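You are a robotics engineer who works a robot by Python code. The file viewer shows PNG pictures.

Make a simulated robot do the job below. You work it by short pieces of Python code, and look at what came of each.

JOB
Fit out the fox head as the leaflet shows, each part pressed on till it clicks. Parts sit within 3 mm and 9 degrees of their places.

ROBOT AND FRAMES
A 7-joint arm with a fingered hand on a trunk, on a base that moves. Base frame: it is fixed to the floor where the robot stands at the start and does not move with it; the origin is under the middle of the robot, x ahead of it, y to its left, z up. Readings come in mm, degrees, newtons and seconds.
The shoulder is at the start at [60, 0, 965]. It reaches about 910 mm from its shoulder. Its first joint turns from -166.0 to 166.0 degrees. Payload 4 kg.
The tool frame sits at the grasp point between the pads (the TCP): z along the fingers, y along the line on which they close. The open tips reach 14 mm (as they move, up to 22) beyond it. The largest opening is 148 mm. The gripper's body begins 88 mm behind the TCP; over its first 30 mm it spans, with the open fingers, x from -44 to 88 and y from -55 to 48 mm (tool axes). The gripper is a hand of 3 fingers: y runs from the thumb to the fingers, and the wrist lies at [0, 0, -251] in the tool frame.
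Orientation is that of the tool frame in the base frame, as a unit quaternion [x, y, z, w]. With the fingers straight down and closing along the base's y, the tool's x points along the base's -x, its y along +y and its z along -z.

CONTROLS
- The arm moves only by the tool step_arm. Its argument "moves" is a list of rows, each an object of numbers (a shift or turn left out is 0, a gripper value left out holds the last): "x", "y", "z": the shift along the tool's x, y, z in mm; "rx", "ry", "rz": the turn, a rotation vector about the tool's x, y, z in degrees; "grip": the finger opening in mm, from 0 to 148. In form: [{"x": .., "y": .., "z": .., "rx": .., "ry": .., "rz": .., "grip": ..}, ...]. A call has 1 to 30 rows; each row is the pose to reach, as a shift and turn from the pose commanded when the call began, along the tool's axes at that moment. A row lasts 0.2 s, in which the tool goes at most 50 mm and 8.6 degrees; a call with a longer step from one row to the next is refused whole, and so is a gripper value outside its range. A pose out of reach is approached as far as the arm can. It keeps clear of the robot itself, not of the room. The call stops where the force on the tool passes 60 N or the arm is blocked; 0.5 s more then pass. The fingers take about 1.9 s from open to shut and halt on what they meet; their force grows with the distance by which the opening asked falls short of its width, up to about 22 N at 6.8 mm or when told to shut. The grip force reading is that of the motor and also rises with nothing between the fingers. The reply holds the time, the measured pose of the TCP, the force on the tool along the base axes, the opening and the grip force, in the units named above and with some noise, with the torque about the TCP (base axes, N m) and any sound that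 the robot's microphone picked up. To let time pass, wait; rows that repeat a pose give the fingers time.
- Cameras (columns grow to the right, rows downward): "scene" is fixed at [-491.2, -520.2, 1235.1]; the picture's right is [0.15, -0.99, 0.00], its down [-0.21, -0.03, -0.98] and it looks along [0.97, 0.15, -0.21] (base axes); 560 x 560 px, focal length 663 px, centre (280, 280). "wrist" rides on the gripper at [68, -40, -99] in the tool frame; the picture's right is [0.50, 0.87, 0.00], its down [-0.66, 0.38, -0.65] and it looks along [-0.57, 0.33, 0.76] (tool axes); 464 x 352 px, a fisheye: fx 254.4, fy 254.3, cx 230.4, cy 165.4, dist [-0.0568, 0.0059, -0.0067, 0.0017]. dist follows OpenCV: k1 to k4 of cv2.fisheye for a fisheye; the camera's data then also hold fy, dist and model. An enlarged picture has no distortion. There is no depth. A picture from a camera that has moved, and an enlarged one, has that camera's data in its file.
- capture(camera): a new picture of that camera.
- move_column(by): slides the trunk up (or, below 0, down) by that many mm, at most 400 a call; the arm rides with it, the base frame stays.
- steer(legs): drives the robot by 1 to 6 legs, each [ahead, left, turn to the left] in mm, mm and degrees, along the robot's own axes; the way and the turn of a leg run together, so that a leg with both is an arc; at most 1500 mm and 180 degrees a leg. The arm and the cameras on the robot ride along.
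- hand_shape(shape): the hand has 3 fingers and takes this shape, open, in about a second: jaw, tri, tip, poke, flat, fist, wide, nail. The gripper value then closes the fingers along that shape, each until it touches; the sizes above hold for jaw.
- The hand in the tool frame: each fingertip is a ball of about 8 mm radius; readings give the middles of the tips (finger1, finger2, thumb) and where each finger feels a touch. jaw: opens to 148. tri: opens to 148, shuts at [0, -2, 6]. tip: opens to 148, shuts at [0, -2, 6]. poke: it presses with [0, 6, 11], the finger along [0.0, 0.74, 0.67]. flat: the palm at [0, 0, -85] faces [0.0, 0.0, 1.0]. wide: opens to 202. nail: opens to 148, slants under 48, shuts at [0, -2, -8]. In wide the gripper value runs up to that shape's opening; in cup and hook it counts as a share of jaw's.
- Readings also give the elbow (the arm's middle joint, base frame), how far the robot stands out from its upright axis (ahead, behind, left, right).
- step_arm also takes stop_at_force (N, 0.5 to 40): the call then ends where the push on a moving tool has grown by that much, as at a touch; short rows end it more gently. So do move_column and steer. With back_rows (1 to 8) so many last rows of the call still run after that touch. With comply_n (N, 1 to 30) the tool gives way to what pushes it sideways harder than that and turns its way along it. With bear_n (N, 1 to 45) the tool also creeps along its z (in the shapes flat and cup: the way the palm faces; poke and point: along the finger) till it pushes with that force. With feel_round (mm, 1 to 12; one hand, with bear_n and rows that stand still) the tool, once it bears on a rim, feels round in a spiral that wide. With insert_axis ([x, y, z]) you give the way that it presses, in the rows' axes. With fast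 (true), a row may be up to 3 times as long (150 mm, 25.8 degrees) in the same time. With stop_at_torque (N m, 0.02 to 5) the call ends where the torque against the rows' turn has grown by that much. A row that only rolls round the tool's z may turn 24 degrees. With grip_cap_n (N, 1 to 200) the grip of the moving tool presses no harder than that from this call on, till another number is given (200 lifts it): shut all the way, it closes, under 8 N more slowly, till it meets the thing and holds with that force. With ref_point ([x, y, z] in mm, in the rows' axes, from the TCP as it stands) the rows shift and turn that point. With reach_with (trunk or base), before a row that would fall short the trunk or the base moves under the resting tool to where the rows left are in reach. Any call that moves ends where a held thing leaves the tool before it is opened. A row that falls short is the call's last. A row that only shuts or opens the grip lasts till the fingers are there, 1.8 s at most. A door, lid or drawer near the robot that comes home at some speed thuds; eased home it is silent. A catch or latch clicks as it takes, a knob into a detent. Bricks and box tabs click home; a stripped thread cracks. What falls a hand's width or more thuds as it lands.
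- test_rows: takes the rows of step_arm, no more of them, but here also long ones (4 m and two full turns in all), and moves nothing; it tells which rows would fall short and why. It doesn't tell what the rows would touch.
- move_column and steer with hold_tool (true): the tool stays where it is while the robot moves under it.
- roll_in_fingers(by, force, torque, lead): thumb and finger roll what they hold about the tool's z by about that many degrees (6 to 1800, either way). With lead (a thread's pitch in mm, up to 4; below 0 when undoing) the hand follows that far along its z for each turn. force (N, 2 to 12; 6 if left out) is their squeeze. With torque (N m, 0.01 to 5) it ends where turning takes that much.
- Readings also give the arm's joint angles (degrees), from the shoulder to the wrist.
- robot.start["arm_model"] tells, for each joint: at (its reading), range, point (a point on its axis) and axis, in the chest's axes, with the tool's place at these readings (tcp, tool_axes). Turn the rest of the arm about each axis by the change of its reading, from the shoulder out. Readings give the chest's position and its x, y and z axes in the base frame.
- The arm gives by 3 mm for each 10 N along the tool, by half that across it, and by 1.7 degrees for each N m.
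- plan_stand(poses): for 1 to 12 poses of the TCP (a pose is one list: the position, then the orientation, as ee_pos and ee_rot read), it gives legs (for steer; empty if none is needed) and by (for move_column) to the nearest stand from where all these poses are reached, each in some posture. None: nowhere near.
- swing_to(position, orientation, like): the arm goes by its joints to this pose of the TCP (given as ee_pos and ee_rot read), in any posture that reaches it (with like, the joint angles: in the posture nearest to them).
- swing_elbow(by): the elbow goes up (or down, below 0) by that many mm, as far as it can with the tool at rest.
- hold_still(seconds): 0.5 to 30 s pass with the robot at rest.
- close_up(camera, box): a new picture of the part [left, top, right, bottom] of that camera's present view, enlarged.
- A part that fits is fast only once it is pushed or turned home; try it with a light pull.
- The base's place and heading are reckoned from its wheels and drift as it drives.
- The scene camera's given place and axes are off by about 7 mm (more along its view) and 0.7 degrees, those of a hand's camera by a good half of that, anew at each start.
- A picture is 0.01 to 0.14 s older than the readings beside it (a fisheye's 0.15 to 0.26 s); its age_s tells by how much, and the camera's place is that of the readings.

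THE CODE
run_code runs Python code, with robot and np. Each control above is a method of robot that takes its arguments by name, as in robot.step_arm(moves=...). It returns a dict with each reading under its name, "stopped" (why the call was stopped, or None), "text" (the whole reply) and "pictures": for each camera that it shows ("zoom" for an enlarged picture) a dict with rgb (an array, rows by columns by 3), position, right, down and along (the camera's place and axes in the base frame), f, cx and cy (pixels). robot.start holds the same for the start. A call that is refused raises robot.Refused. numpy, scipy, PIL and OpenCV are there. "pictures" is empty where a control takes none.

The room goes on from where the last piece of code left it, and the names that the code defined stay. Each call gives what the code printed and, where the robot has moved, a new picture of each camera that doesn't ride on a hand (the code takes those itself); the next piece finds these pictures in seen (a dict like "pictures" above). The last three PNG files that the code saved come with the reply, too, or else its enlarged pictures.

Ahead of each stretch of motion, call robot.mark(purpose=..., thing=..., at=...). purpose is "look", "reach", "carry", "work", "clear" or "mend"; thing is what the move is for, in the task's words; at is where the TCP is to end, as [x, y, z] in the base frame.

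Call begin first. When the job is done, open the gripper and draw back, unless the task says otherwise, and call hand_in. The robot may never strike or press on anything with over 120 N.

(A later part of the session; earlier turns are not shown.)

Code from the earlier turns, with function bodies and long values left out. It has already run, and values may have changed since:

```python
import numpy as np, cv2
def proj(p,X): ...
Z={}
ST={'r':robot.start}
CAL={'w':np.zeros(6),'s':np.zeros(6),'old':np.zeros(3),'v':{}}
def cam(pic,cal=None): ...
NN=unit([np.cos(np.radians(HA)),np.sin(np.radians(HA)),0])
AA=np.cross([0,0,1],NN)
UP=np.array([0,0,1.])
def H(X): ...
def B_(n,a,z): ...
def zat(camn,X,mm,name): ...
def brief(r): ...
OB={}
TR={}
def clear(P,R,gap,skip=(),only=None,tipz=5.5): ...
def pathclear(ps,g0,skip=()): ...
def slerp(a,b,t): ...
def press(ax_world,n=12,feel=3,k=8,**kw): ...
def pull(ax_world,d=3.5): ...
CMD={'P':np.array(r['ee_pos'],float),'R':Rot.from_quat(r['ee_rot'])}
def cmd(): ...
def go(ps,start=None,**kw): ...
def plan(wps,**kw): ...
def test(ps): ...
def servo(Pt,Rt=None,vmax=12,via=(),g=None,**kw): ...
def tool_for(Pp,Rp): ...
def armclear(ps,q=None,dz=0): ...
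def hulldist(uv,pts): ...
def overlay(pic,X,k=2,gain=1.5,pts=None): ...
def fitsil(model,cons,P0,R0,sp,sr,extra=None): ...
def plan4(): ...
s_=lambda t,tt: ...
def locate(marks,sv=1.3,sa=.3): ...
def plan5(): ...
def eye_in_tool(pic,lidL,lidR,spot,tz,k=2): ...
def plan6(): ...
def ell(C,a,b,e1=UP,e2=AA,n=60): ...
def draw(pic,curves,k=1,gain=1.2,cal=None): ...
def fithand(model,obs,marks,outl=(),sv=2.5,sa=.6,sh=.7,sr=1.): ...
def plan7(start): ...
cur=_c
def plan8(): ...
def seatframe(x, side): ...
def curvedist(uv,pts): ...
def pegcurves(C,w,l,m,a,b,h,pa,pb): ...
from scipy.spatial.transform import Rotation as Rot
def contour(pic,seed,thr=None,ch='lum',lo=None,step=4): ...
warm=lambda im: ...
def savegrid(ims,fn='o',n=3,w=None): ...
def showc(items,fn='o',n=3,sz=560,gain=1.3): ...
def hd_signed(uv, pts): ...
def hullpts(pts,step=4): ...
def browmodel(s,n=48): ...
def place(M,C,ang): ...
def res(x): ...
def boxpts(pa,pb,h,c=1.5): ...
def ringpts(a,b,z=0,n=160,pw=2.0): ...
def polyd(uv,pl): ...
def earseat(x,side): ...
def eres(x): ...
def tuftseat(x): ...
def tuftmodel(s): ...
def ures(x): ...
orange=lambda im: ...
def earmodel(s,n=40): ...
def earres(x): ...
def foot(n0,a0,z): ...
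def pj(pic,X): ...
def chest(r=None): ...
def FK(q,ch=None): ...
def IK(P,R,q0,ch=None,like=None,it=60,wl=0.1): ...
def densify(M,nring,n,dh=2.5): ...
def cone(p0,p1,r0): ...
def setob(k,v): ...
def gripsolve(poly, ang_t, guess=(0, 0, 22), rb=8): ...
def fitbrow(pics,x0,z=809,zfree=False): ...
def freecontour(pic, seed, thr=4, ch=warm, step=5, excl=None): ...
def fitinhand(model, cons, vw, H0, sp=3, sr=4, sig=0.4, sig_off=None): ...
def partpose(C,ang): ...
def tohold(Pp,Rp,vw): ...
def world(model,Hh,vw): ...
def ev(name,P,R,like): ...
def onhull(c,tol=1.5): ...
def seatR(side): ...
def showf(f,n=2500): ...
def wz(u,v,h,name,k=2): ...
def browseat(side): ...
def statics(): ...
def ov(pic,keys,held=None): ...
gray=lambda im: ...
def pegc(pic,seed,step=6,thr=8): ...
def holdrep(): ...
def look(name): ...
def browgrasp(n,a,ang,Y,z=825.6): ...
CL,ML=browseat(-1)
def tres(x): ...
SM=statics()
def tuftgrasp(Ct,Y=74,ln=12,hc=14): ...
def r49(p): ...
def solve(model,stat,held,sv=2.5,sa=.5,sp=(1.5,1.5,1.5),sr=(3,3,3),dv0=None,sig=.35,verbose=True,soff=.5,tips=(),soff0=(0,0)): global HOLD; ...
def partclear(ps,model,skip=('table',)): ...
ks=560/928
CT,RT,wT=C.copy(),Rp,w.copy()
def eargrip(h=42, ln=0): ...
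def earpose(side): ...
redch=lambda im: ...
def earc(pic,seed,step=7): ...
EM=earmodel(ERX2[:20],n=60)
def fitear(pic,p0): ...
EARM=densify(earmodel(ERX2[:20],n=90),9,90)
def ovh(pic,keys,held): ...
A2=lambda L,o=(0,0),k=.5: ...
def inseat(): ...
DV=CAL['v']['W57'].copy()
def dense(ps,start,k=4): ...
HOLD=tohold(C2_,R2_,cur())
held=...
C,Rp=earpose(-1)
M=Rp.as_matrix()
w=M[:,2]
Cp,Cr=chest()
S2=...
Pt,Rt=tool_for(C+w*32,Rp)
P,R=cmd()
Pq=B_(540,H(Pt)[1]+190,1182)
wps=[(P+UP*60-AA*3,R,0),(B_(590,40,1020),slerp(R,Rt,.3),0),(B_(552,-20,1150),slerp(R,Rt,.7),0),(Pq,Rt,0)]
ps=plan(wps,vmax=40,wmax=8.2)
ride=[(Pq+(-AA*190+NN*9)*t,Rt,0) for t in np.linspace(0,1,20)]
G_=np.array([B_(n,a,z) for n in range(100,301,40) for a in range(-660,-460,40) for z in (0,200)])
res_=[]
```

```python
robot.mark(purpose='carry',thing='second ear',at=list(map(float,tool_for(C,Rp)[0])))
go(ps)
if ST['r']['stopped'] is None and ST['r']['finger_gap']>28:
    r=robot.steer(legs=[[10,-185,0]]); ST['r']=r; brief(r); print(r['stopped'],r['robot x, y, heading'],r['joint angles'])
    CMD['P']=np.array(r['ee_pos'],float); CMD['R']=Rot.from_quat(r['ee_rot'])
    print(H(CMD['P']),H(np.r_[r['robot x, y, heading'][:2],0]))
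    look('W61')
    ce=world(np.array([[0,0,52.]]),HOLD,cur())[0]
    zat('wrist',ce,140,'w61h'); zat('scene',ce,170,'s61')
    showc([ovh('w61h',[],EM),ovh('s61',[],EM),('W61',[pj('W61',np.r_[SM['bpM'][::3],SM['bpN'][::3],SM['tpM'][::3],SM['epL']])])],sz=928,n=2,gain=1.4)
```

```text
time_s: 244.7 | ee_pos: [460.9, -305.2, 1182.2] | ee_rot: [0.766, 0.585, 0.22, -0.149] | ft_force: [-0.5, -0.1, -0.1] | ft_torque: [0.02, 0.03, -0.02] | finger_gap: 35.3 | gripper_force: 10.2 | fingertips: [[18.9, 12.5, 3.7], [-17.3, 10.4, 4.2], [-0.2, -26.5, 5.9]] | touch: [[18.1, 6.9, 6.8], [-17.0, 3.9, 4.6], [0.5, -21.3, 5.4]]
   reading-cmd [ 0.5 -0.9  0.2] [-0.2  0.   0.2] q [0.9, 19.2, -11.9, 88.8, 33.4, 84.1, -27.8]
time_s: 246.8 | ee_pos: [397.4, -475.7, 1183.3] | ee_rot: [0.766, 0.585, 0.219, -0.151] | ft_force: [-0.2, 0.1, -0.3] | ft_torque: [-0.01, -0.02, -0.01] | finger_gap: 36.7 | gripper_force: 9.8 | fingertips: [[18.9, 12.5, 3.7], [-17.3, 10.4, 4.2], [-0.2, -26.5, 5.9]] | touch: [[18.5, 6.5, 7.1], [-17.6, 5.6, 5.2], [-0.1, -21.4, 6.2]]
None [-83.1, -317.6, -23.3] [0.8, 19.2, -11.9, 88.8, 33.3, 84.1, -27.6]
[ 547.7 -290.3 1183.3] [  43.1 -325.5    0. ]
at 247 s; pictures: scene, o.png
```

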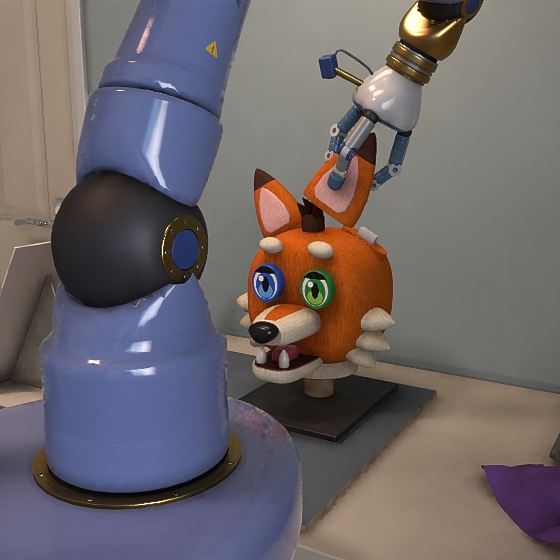

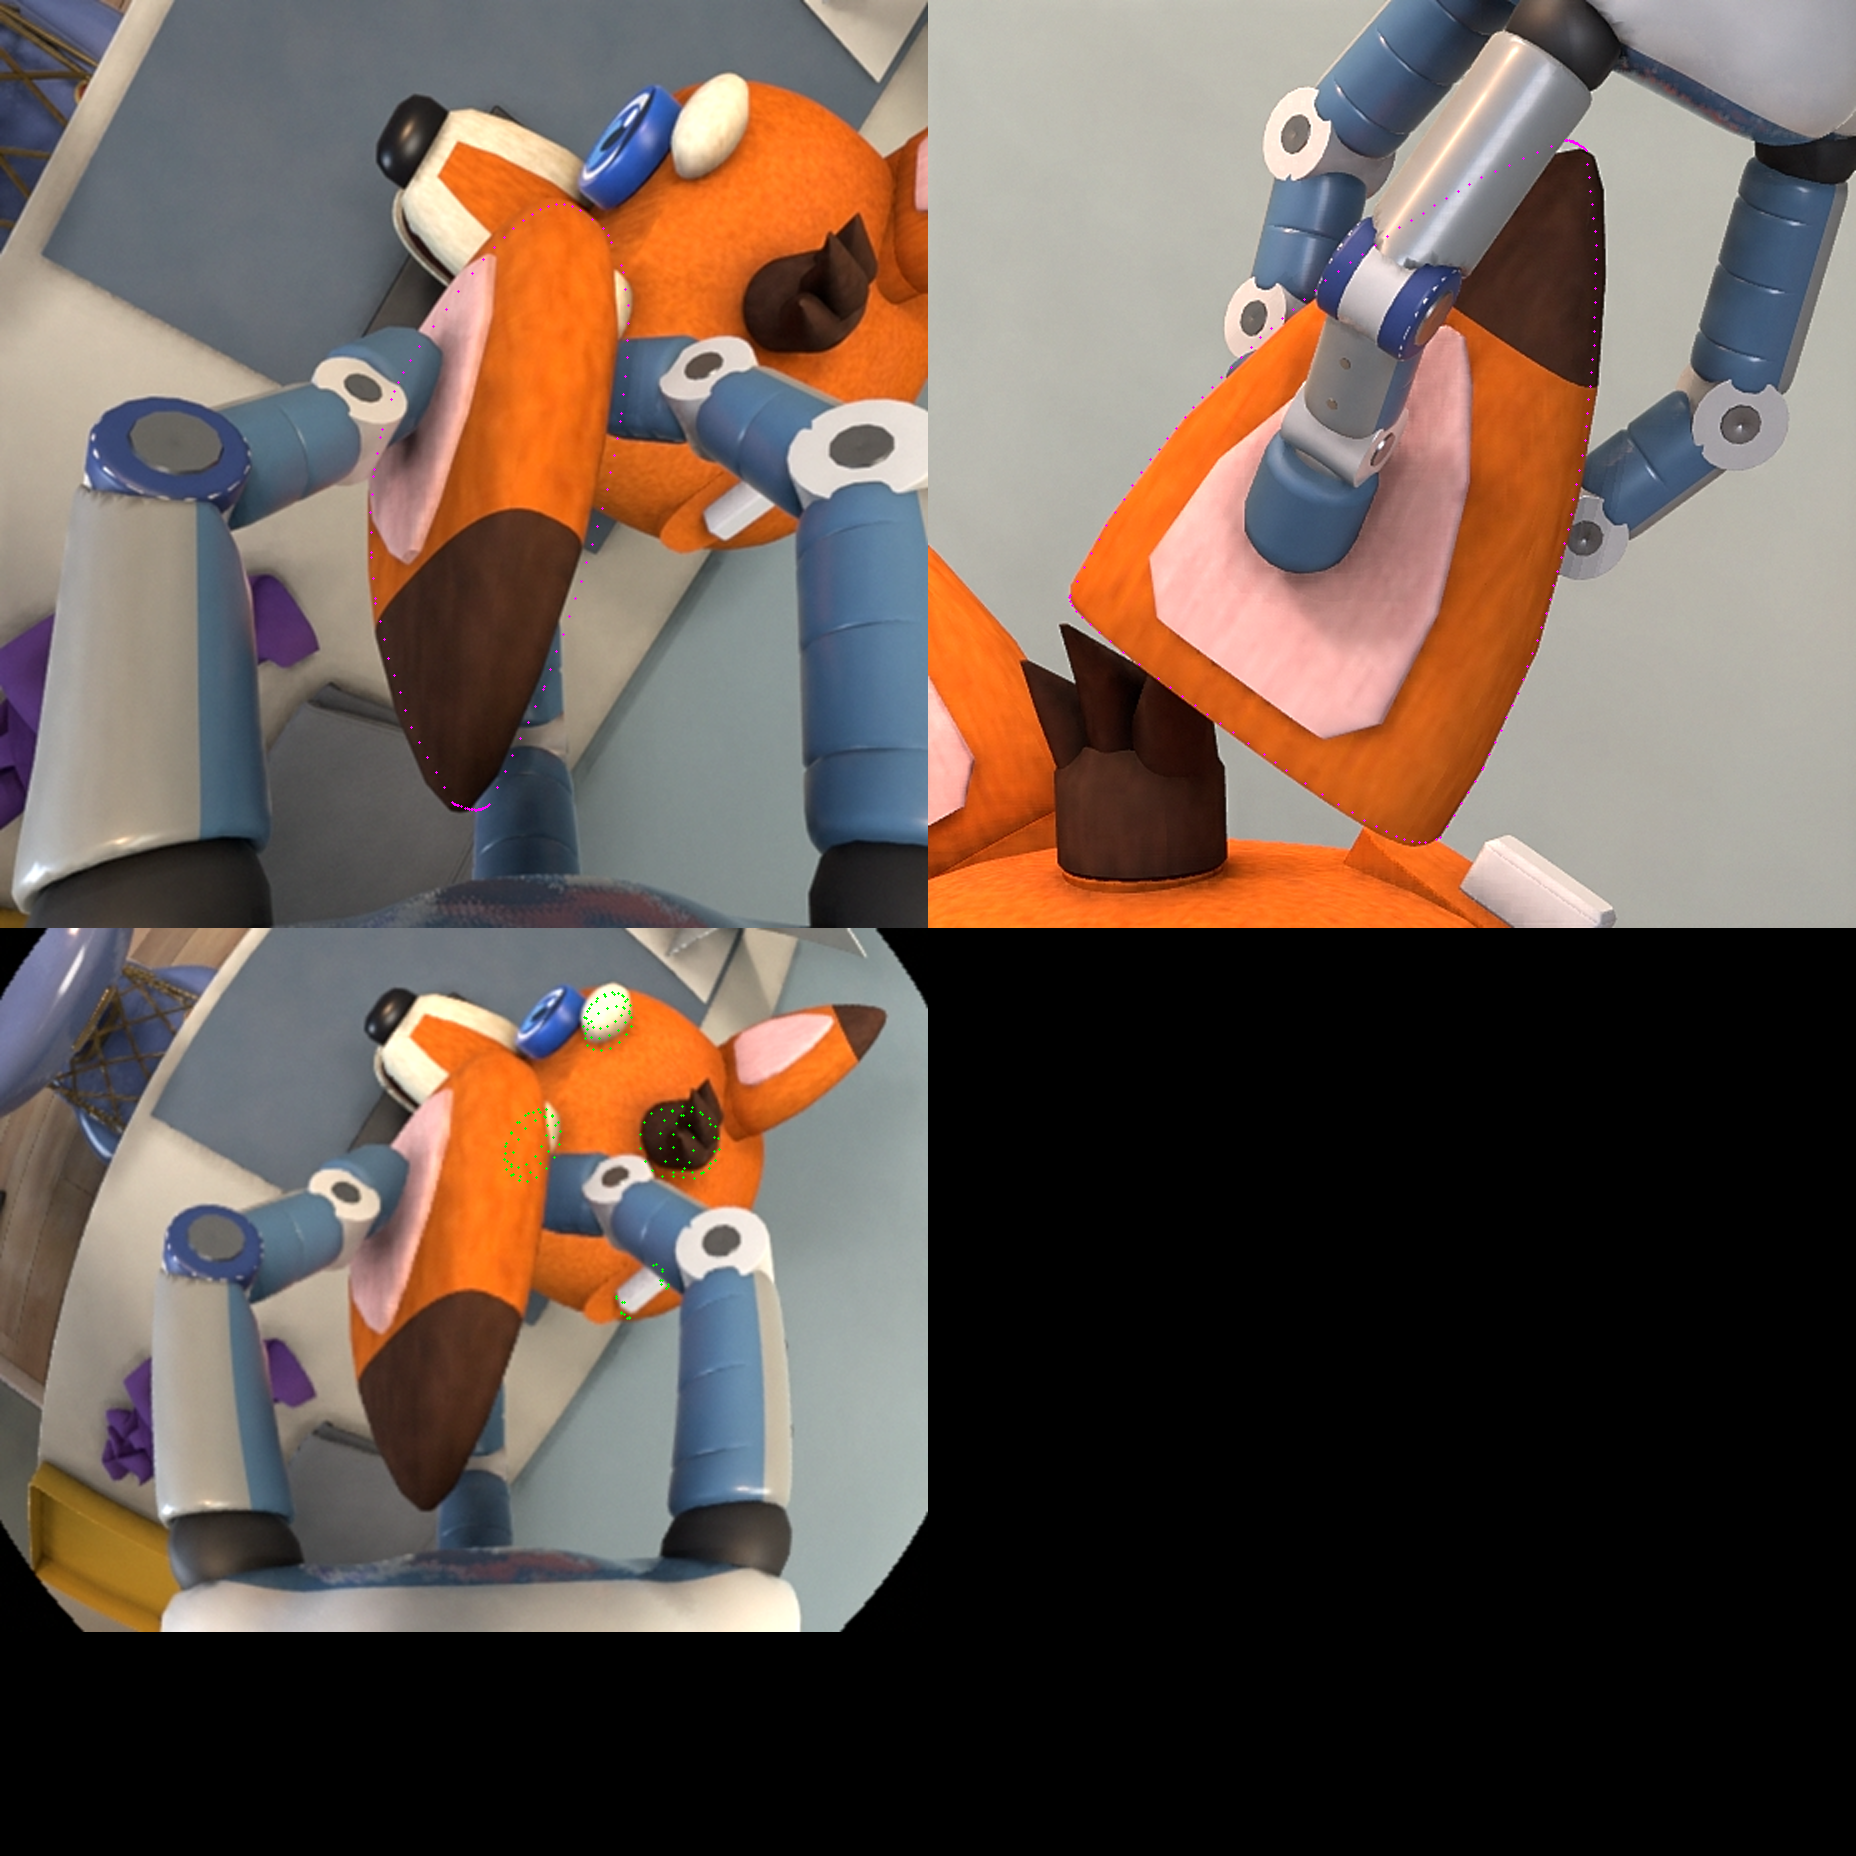

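```python
stat=[('w61h','bpN',A2([(735,73),(747,85),(749,115),(738,150),(712,173),(688,178),(674,165),(671,135),(683,102),(708,81)])),
 ('w61h','tpM',A2([(743,305),(750,278),(775,259),(752,332),(780,350),(815,352),(848,339),(866,312)])),
 ('w61h','epL',A2([(704,512),(722,497),(742,484),(707,530),(722,540),(748,524),(772,507)]))]
held=[('w61h',A2([(490,248),(520,216),(555,201),(585,207),(605,232),(615,280),(616,340),(610,400),(598,470),(583,545),(560,620),(530,695),(498,775),(472,809),(455,811),(425,775),(400,705),(378,635),(370,570),(368,510)])),
 ('s61',A2([(1592,152),(1603,190),(1605,280),(1598,385),(1585,470),(1560,575),(1535,660),(1490,755),(1445,832),(1420,846),(1385,835),(1300,782),(1200,710),(1110,640),(1072,603),(1072,580),(1110,515),(1160,447),(1225,378),(1312,298)],(928,0),ks))]
solve(EM,stat,held,dv0=DV,sv=4,sa=.7,sp=(2,2,2),sr=(3,3,3),soff=.4,soff0=(1.0,-.2)); holdrep(); inseat()
DV=CAL['v']['W61'].copy()
Pt,Rt=tool_for(C+w*26,Rp); Pc,Rc=cur(); Pm,Rm=cmd(); dR=Rt*Rc.inv()
pst=plan([(Pt+w*16-NN*45,Rt,0),(Pt,Rt,0)],vmax=30,start=(Pc,Rc,0)) if False else None
ps=plan([(Pm+Pt+w*14-NN*40-Pc,dR*Rm,0),(Pm+Pt-Pc,dR*Rm,0)],vmax=28); pt=[(p[0]+Pc-Pm,p[1],0) for p in dense(ps,(Pm,Rm))]
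test(ps); print(pathclear(pt,36),partclear(pt,EARM[::3]),armclear(ps))
```

```text
view d [-1.7  1.1 -1.2] [-0.8  0.9 -0.3] hold d [ 0.7 -1.4  0.7  0.9  2.2 -1.7] soff [-0.7 -0.4] cost 43.3
HOLD [-4.8 -6.7 47.8] [-0.1  1.   5. ]
part in seat frame [ 21.5 143.7  51.1] [ 2.1 -1.2  1. ]
7 every row is in reach
{} {'head': 27.2, 'earseat-1': 15.4, 'tuftm': 34.7} ({}, array([  3.,  46., -11.,  50.,  37.,  91., -19.]), np.float64(0.0), array([ 369.4, -352.7, 1361.7]))
at 247 s; pictures: scene
```

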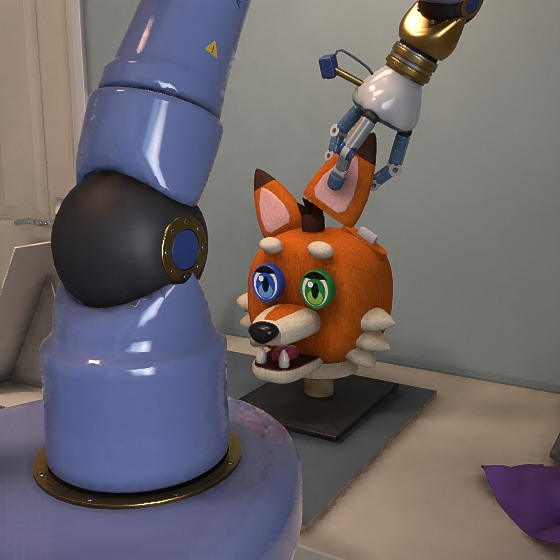

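```python
go(ps)
import time
look('W62')
ce=world(np.array([[0,0,52.]]),HOLD,cur())[0]
zat('wrist',ce,140,'w62h'); zat('wrist',C+M[:,0]*28+w*3,56,'w62E'); zat('wrist',CL+ML[:,2]*8,44,'w62L'); zat('wrist',CT+UP*20,70,'w62T'); zat('scene',C+w*20,110,'s62b'); zat('scene',ce,170,'s62')
showc([ovh('w62h',['epL'],EM),ov('w62L',['bpM']),ovh('w62E',['esL'],EM),ovh('s62b',['epL','esL'],EM)],sz=928,n=2,gain=1.4); inseat()
showc([ov('w62T',['tpM']),ovh('s62',['epL'],EM)],fn='o2',sz=928,n=2,gain=1.4)
```

```text
time_s: 248.6 | ee_pos: [527.7, -532.9, 1148.6] | ee_rot: [0.775, 0.578, 0.218, -0.134] | ft_force: [-0.1, 0.4, 0.1] | ft_torque: [-0.02, 0.03, -0.02] | finger_gap: 35.7 | gripper_force: 10.6 | fingertips: [[18.9, 12.5, 3.7], [-17.3, 10.4, 4.2], [-0.2, -26.5, 5.9]] | touch: [[17.8, 6.7, 5.5], [-16.8, 5.2, 5.6], [-0.2, -21.4, 6.5]]
   reading-cmd [ 1.3  1.4 -0.8] [0.1 0.  0.3] q [3.4, 46.8, -9.8, 48.8, 36.1, 91.7, -18.5]
part in seat frame [ 0.5  0.4 24.4] [ 0.2 -0.1  0.2]
at 249 s; pictures: scene, o.png, o2.png
```

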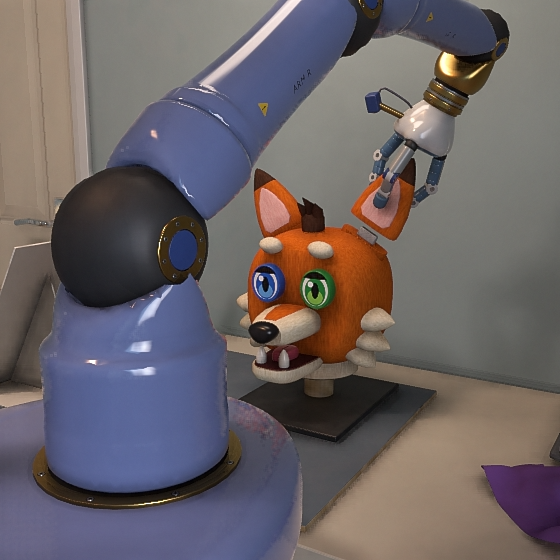

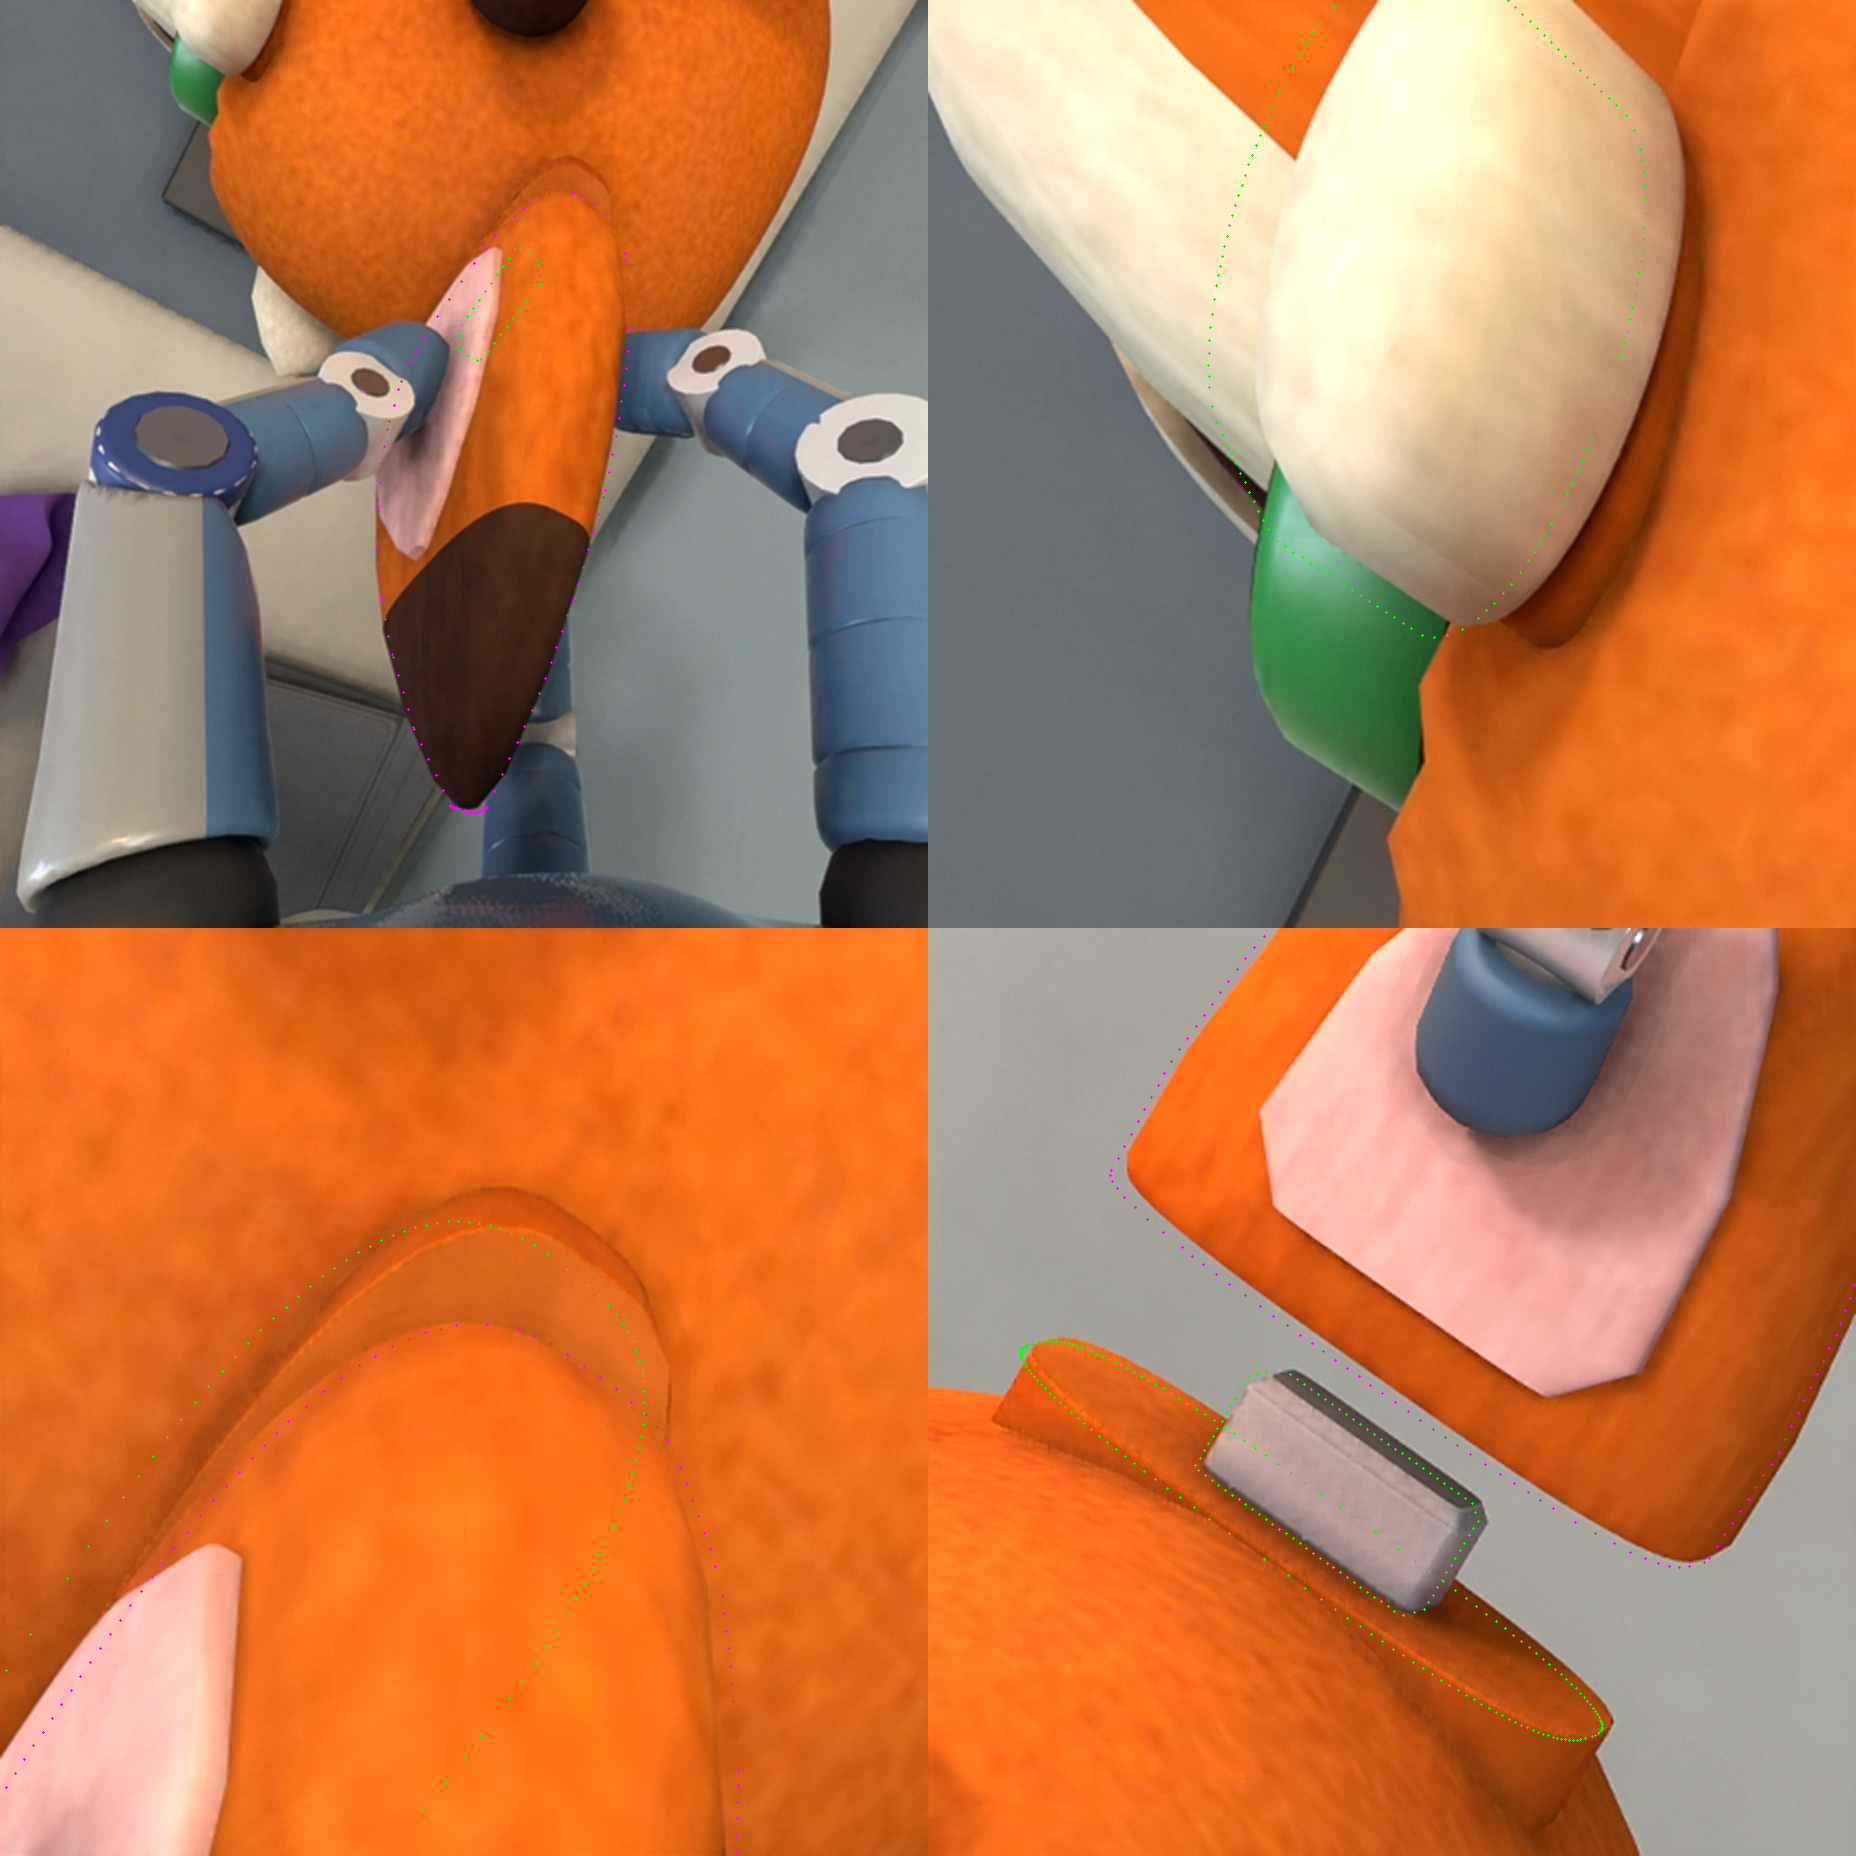

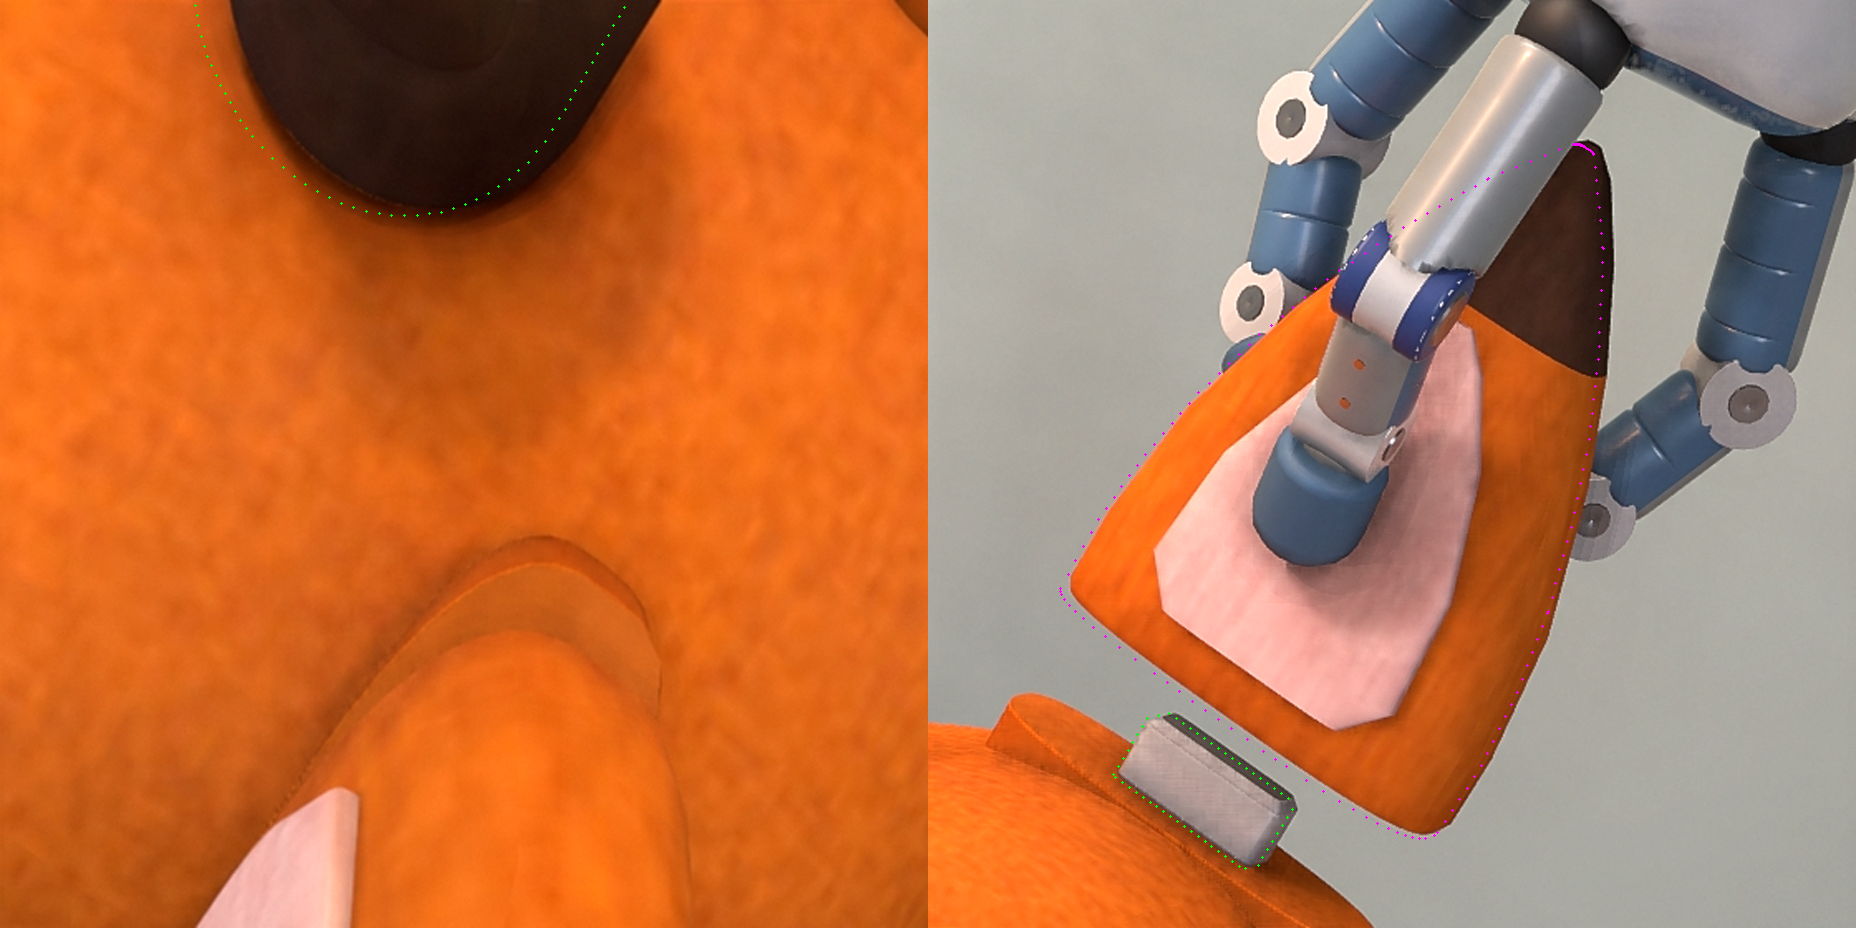

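```python
stat=[('w62L','bpM',A2([(1572,0),(1660,85),(1683,160),(1680,270),(1650,390),(1605,505),(1545,590),(1480,624),(1450,620),(1315,530),(1275,465),(1258,380),(1268,280),(1300,155),(1345,55)],(928,0))),
 ('w62T','tpM',A2([(233,20),(255,85),(295,145),(350,187),(430,208),(500,197),(560,158),(610,85),(655,10)])),
 ('w62E','esL',A2([(515,1226),(570,1242),(620,1282),(655,1330),(670,1380),(666,1425),(460,1235),(390,1270),(310,1335),(235,1420),(170,1505)],(0,928))),
 ('s62b','epL',A2([(1205,1465),(1250,1388),(1295,1370),(1390,1435),(1478,1500),(1488,1522),(1465,1562),(1440,1605),(1412,1613),(1310,1540)],(928,928),ks)),
 ('s62b','esL',A2([(1030,1350),(1065,1338),(1130,1360),(1200,1403),(1500,1612),(1580,1678),(1613,1720),(1590,1738),(1530,1725),(1440,1672),(1140,1455),(1060,1390)],(928,928),ks))]
held=[('w62E',A2([(120,1590),(190,1505),(260,1430),(330,1372),(410,1333),(470,1322),(530,1330),(590,1365),(635,1412),(675,1490),(705,1590),(716,1700),(725,1820)],(0,928))),
 ('w62h',A2([(623,335),(617,400),(605,470),(590,540),(568,615),(540,690),(508,765),(480,805),(460,806),(435,775),(408,700),(385,630),(377,565),(376,500)])),
 ('s62b',A2([(1270,940),(1200,1035),(1160,1095),(1128,1155),(1130,1180),(1170,1222),(1280,1302),(1400,1388),(1520,1468),(1620,1530),(1680,1560),(1728,1548),(1790,1445),(1850,1320)],(928,928),ks)),
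 ('s62',A2([(1595,143),(1610,185),(1614,270),(1606,375),(1592,470),(1570,560),(1545,640),(1330,285),(1230,370)],(928,0),ks))]
solve(EM,stat,held,dv0=DV,sv=3,sa=.6,sp=(1,1,1),sr=(1.5,1.5,1.5),soff=.8,soff0=(.7,-.2)); holdrep(); inseat()
showc([ov('w62L',['bpM']),ovh('w62E',['esL'],EM),ovh('s62b',['epL','esL'],EM)],sz=600,n=3,gain=1.3)
```

```text
view d [-4.3  0.9  1. ] [-2.3  0.6 -0.3] hold d [-0.1 -1.1  1.3  1.4  1.4  0.6] soff [ 1.3 -0.2] cost 35.9
HOLD [-4.9 -7.8 49.1] [1.4 2.4 5.6]
part in seat frame [-0.1  3.9 25.2] [ 1.5  0.1 -0.3]
at 249 s; pictures: o.png
```

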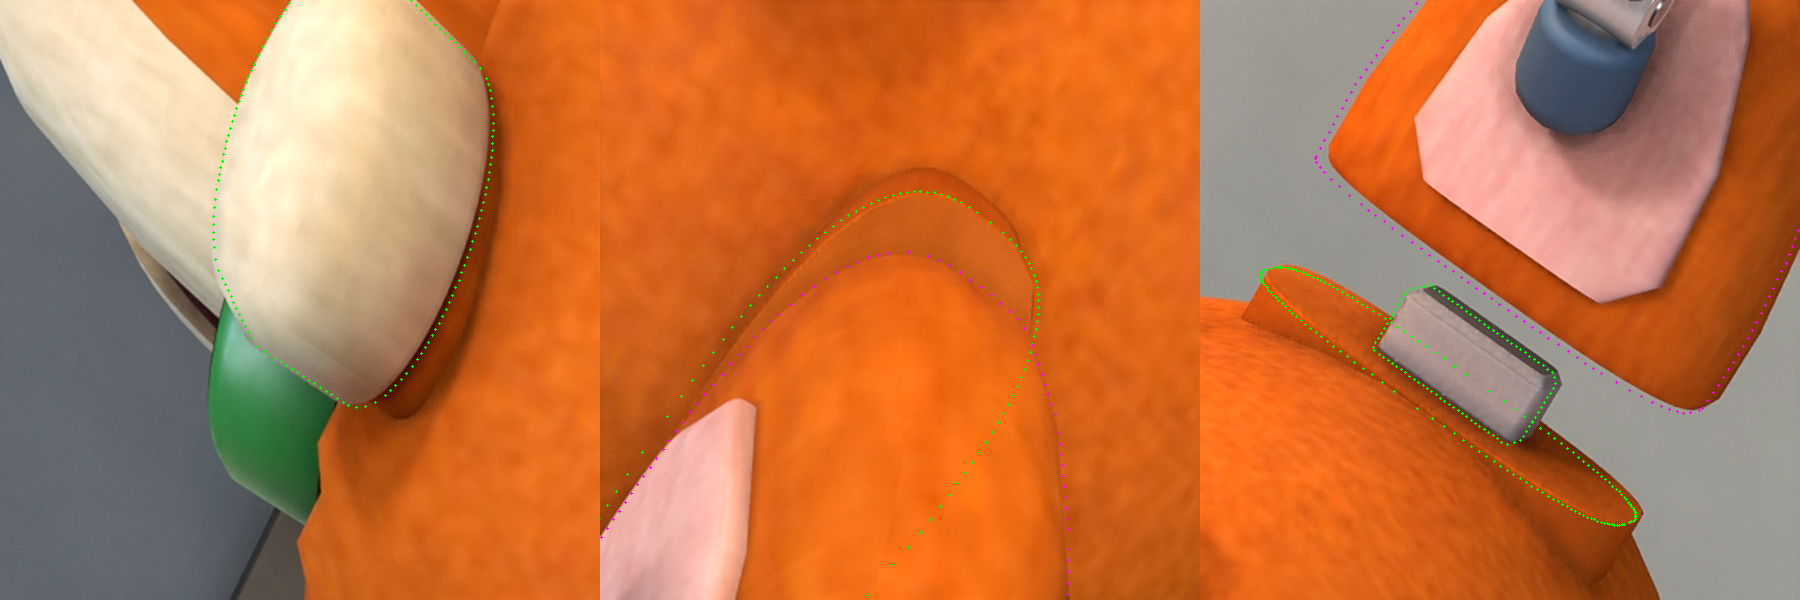

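```python
DV=CAL['v']['W62'].copy()
Pt,Rt=tool_for(C+w*17.5+M[:,1]*0.6,Rp*Rot.from_rotvec(np.radians([0.7,0,0])))
servo(Pt,Rt,vmax=6,stop_at_force=3)
look('W63')
zat('wrist',C+M[:,0]*28+w*3,56,'w63E'); zat('wrist',CT+UP*10,70,'w63T'); zat('scene',C+w*15,110,'s63b')
showc([ovh('w63E',['esL'],EM),ovh('s63b',['epL','esL'],EM)],sz=928,n=2,gain=1.3); inseat()
```

```text
time_s: 249.5 | ee_pos: [530.8, -530.7, 1141.3] | ee_rot: [0.776, 0.576, 0.222, -0.128] | ft_force: [0.0, -1.2, -0.1] | ft_torque: [0.03, -0.02, -0.03] | finger_gap: 35.9 | gripper_force: 9.6 | fingertips: [[18.9, 12.5, 3.7], [-17.8, 10.3, 4.4], [-0.2, -26.5, 5.9]] | touch: [[18.3, 6.9, 7.4], [-17.6, 4.0, 5.3], [0.8, -21.2, 6.3]]
   reading-cmd [ 0.6  0.9 -1.5] [ 0.1  0.1 -0. ] q [2.9, 46.4, -9.8, 50.5, 36.2, 89.5, -18.8]
part in seat frame [-0.7 -1.3 19. ] [ 0.7  0.2 -0.3]
at 249 s; pictures: scene, o.png
```

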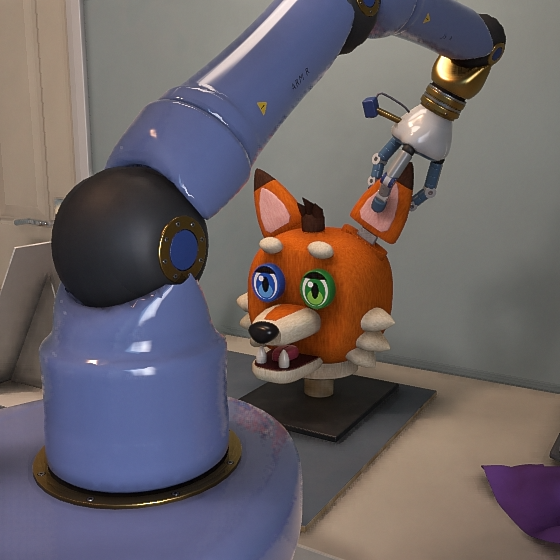

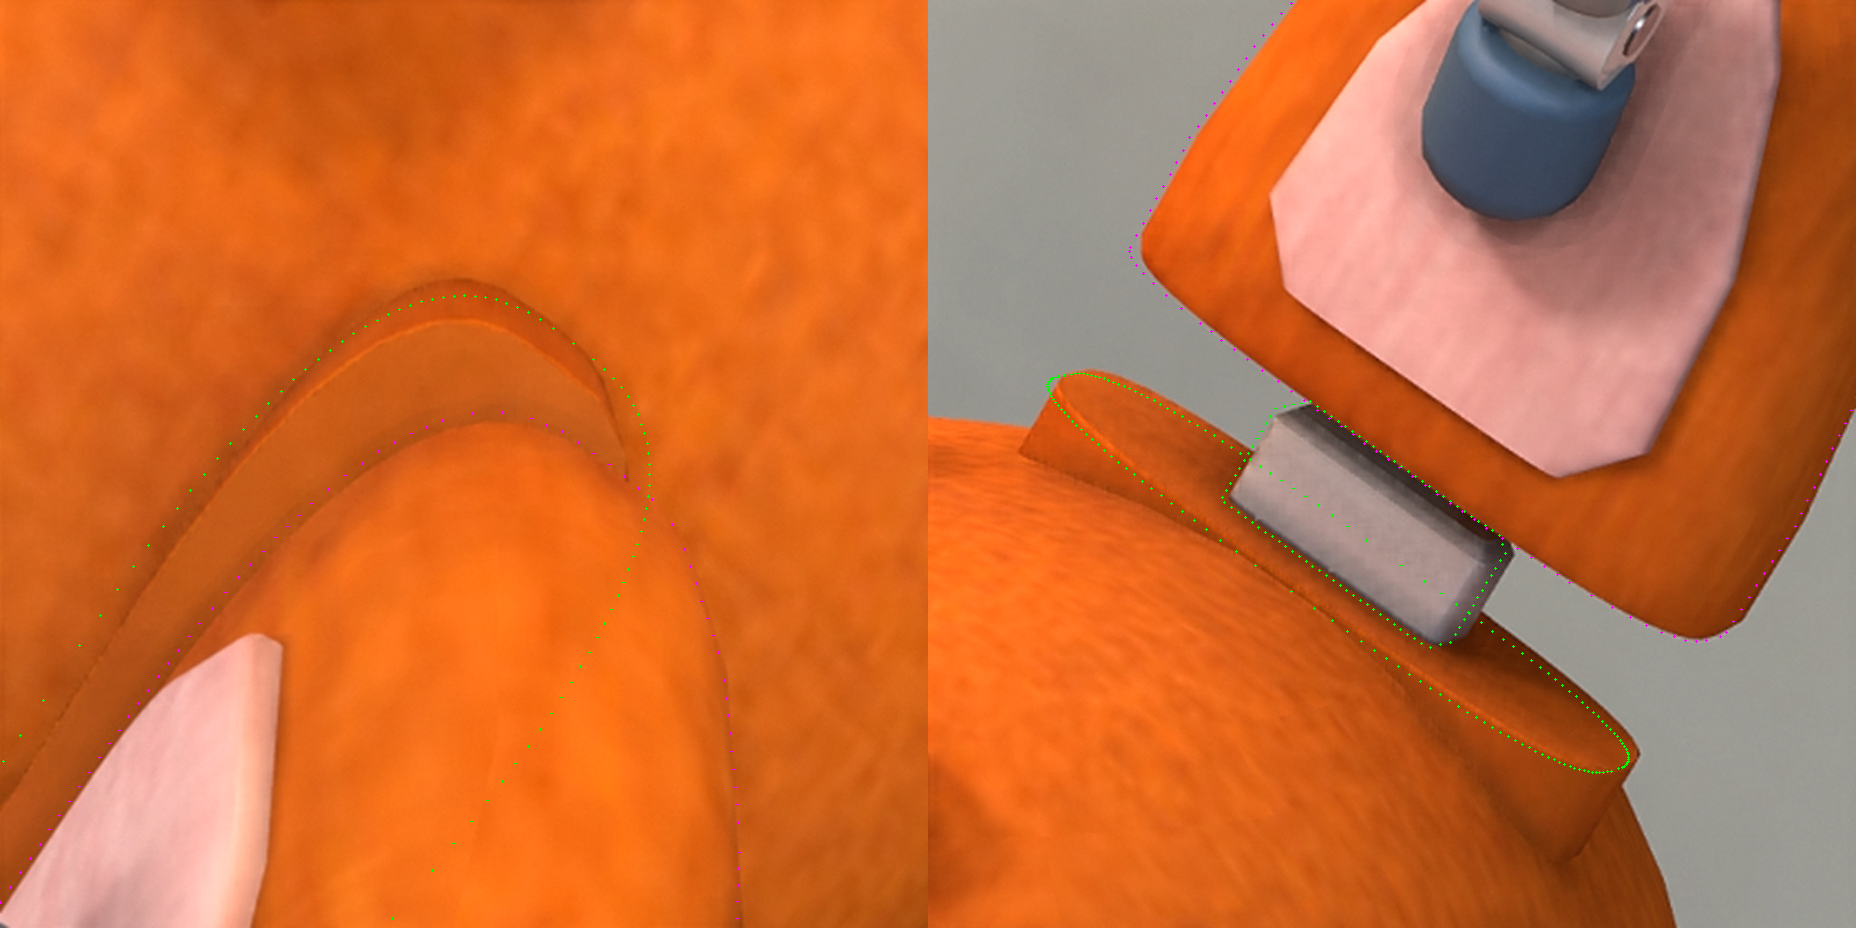

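```python
robot.mark(purpose='work',thing='second ear',at=list(map(float,tool_for(C,Rp)[0])))
Pt,Rt=tool_for(C+w*14+M[:,1]*0.2-M[:,0]*0.2,Rp*Rot.from_rotvec(np.radians([0.5,0,0])))
servo(Pt,Rt,vmax=4,stop_at_force=4)
P0_=np.array(ST['r']['ee_pos'])
r=press(-w,12,3)
print('moved',(M.T@(np.array(r['ee_pos'])-P0_)).round(1))
zat('scene',C+w*45,160,'s64')
showc([('s64',[hullpts(proj(cam('s64'),C+Rp.apply(EM)).T,8)])],sz=928)
```

```text
time_s: 250.5 | ee_pos: [530.6, -528.1, 1138.6] | ee_rot: [0.773, 0.579, 0.225, -0.127] | ft_force: [-0.2, -0.4, -0.2] | ft_torque: [-0.01, -0.04, 0.01] | finger_gap: 35.9 | gripper_force: 9.2 | fingertips: [[18.9, 12.5, 3.7], [-17.8, 10.3, 4.4], [-0.2, -26.5, 5.9]] | touch: [[18.1, 7.1, 7.2], [-18.5, 5.5, 4.5], [-0.7, -20.4, 6.1]]
   reading-cmd [ 1.   0.3 -0.1] [0.  0.1 0.2] q [2.7, 45.5, -9.6, 53.0, 36.3, 88.1, -20.1]
time_s: 253.0 | ee_pos: [534.4, -521.7, 1126.9] | ee_rot: [0.775, 0.576, 0.224, -0.132] | ft_force: [-0.4, -2.5, 2.9] | mean force: [0.33, -1.77, 3.12] | ft_torque: [0.0, -0.01, 0.0] | finger_gap: 36.3 | gripper_force: 14.3 | fingertips: [[18.9, 12.5, 3.7], [-17.7, 10.4, 4.1], [0.3, -25.8, 4.4]] | touch: [[18.4, 6.8, 8.8], [-16.5, 4.4, 6.1], [0.1, -20.6, 6.3]] | the tool went since the first touch: [1.1, 0.2, -0.9] | heard: snap | stopped in row 8: it sank and bears again, or is held from two sides; the commanded pose is now the measured one
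   reading-cmd [0. 0. 0.] [0. 0. 0.] q [2.3, 46.4, -9.2, 53.6, 36.4, 87.0, -19.7]
moved [  0.6  -1.3 -13.8]
at 253 s; pictures: scene, o.png
```

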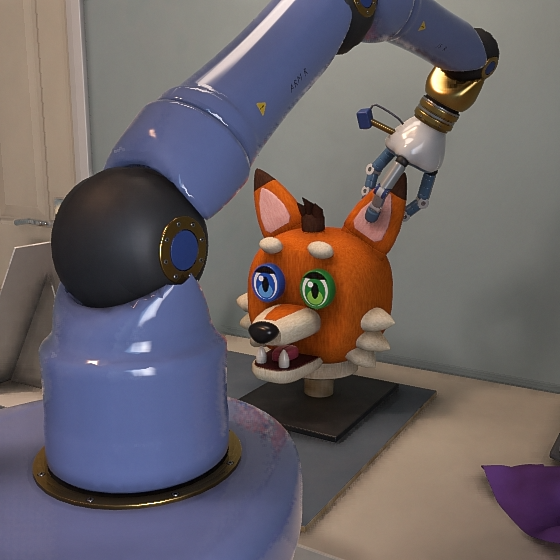

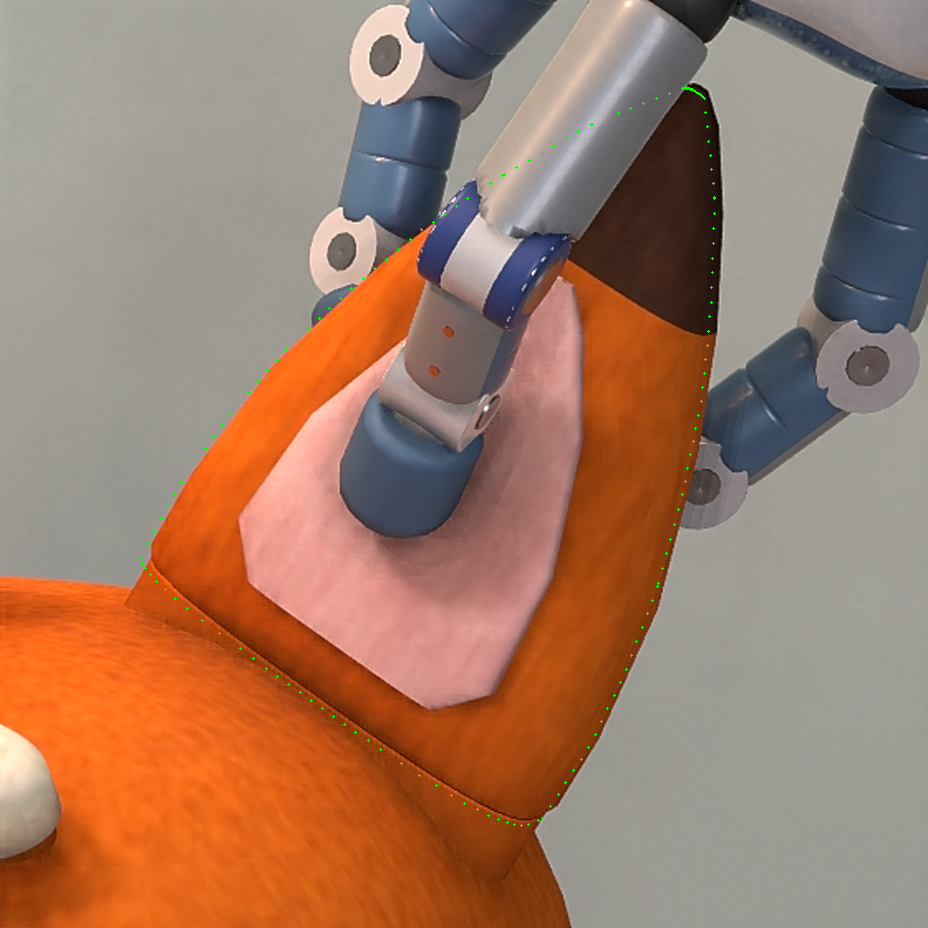

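```python
r=pull(w,4.5)
print('force along w',np.dot(r['mean force'],w).round(1), r['finger_gap'])
setob('earLm',C+Rp.apply(EARM)); CE2,RE2=C.copy(),Rp
P,R=cmd(); Ptrue,_=tool_for(C,Rp); off=Ptrue+w*3-P; print('off',H(off))
wps=[(P+w*42-NN*4,R,86),(P+w*76-NN*45,R,90),(P+w*100-NN*190+UP*10,R,100)]
ps=plan(wps,vmax=36); print(len(ps)); test(ps)
print([clear(p[0]+off,p[1],82).get('earLm',(99,))[0] for p in dense(ps,(P,R),3)]); print(pathclear(ps,82),armclear(ps))
```

```text
time_s: 254.4 | ee_pos: [533.5, -524.8, 1129.4] | ee_rot: [0.774, 0.577, 0.225, -0.131] | ft_force: [0.0, -0.1, -1.1] | mean force: [-0.7, 0.98, -3.77] | ft_torque: [0.03, 0.04, 0.02] | finger_gap: 35.1 | gripper_force: 9.5 | fingertips: [[19.1, 10.7, 3.9], [-17.7, 10.4, 4.1], [-0.4, -26.4, 6.5]] | touch: [[18.3, 5.5, 6.9], [-18.3, 3.6, 4.5], [0.7, -21.8, 6.5]] | heard: pop
   reading-cmd [-0.1 -1.  -1.4] [-0.  -0.2  0.1] q [2.5, 46.3, -9.2, 53.0, 36.4, 87.5, -19.6]
force along w -3.6 35.1
off [-3.4  1.2 -0.6]
8
8 every row is in reach
[14.6, 14.8, 15.2, 13.6, 12.9, 13.3, 11.1, 12.2, 16.0, 21.1, 28.7, 99, 99, 99, 99, 99, 99, 99, 99, 99, 99, 99, 99, 99]
{'earLm': (16.9, 'f2')} ({}, array([  6.,  10., -12.,  93.,  31.,  88., -29.]), np.float64(0.0), array([ 196.5, -346.6, 1480. ]))
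at 254 s; pictures: scene
```

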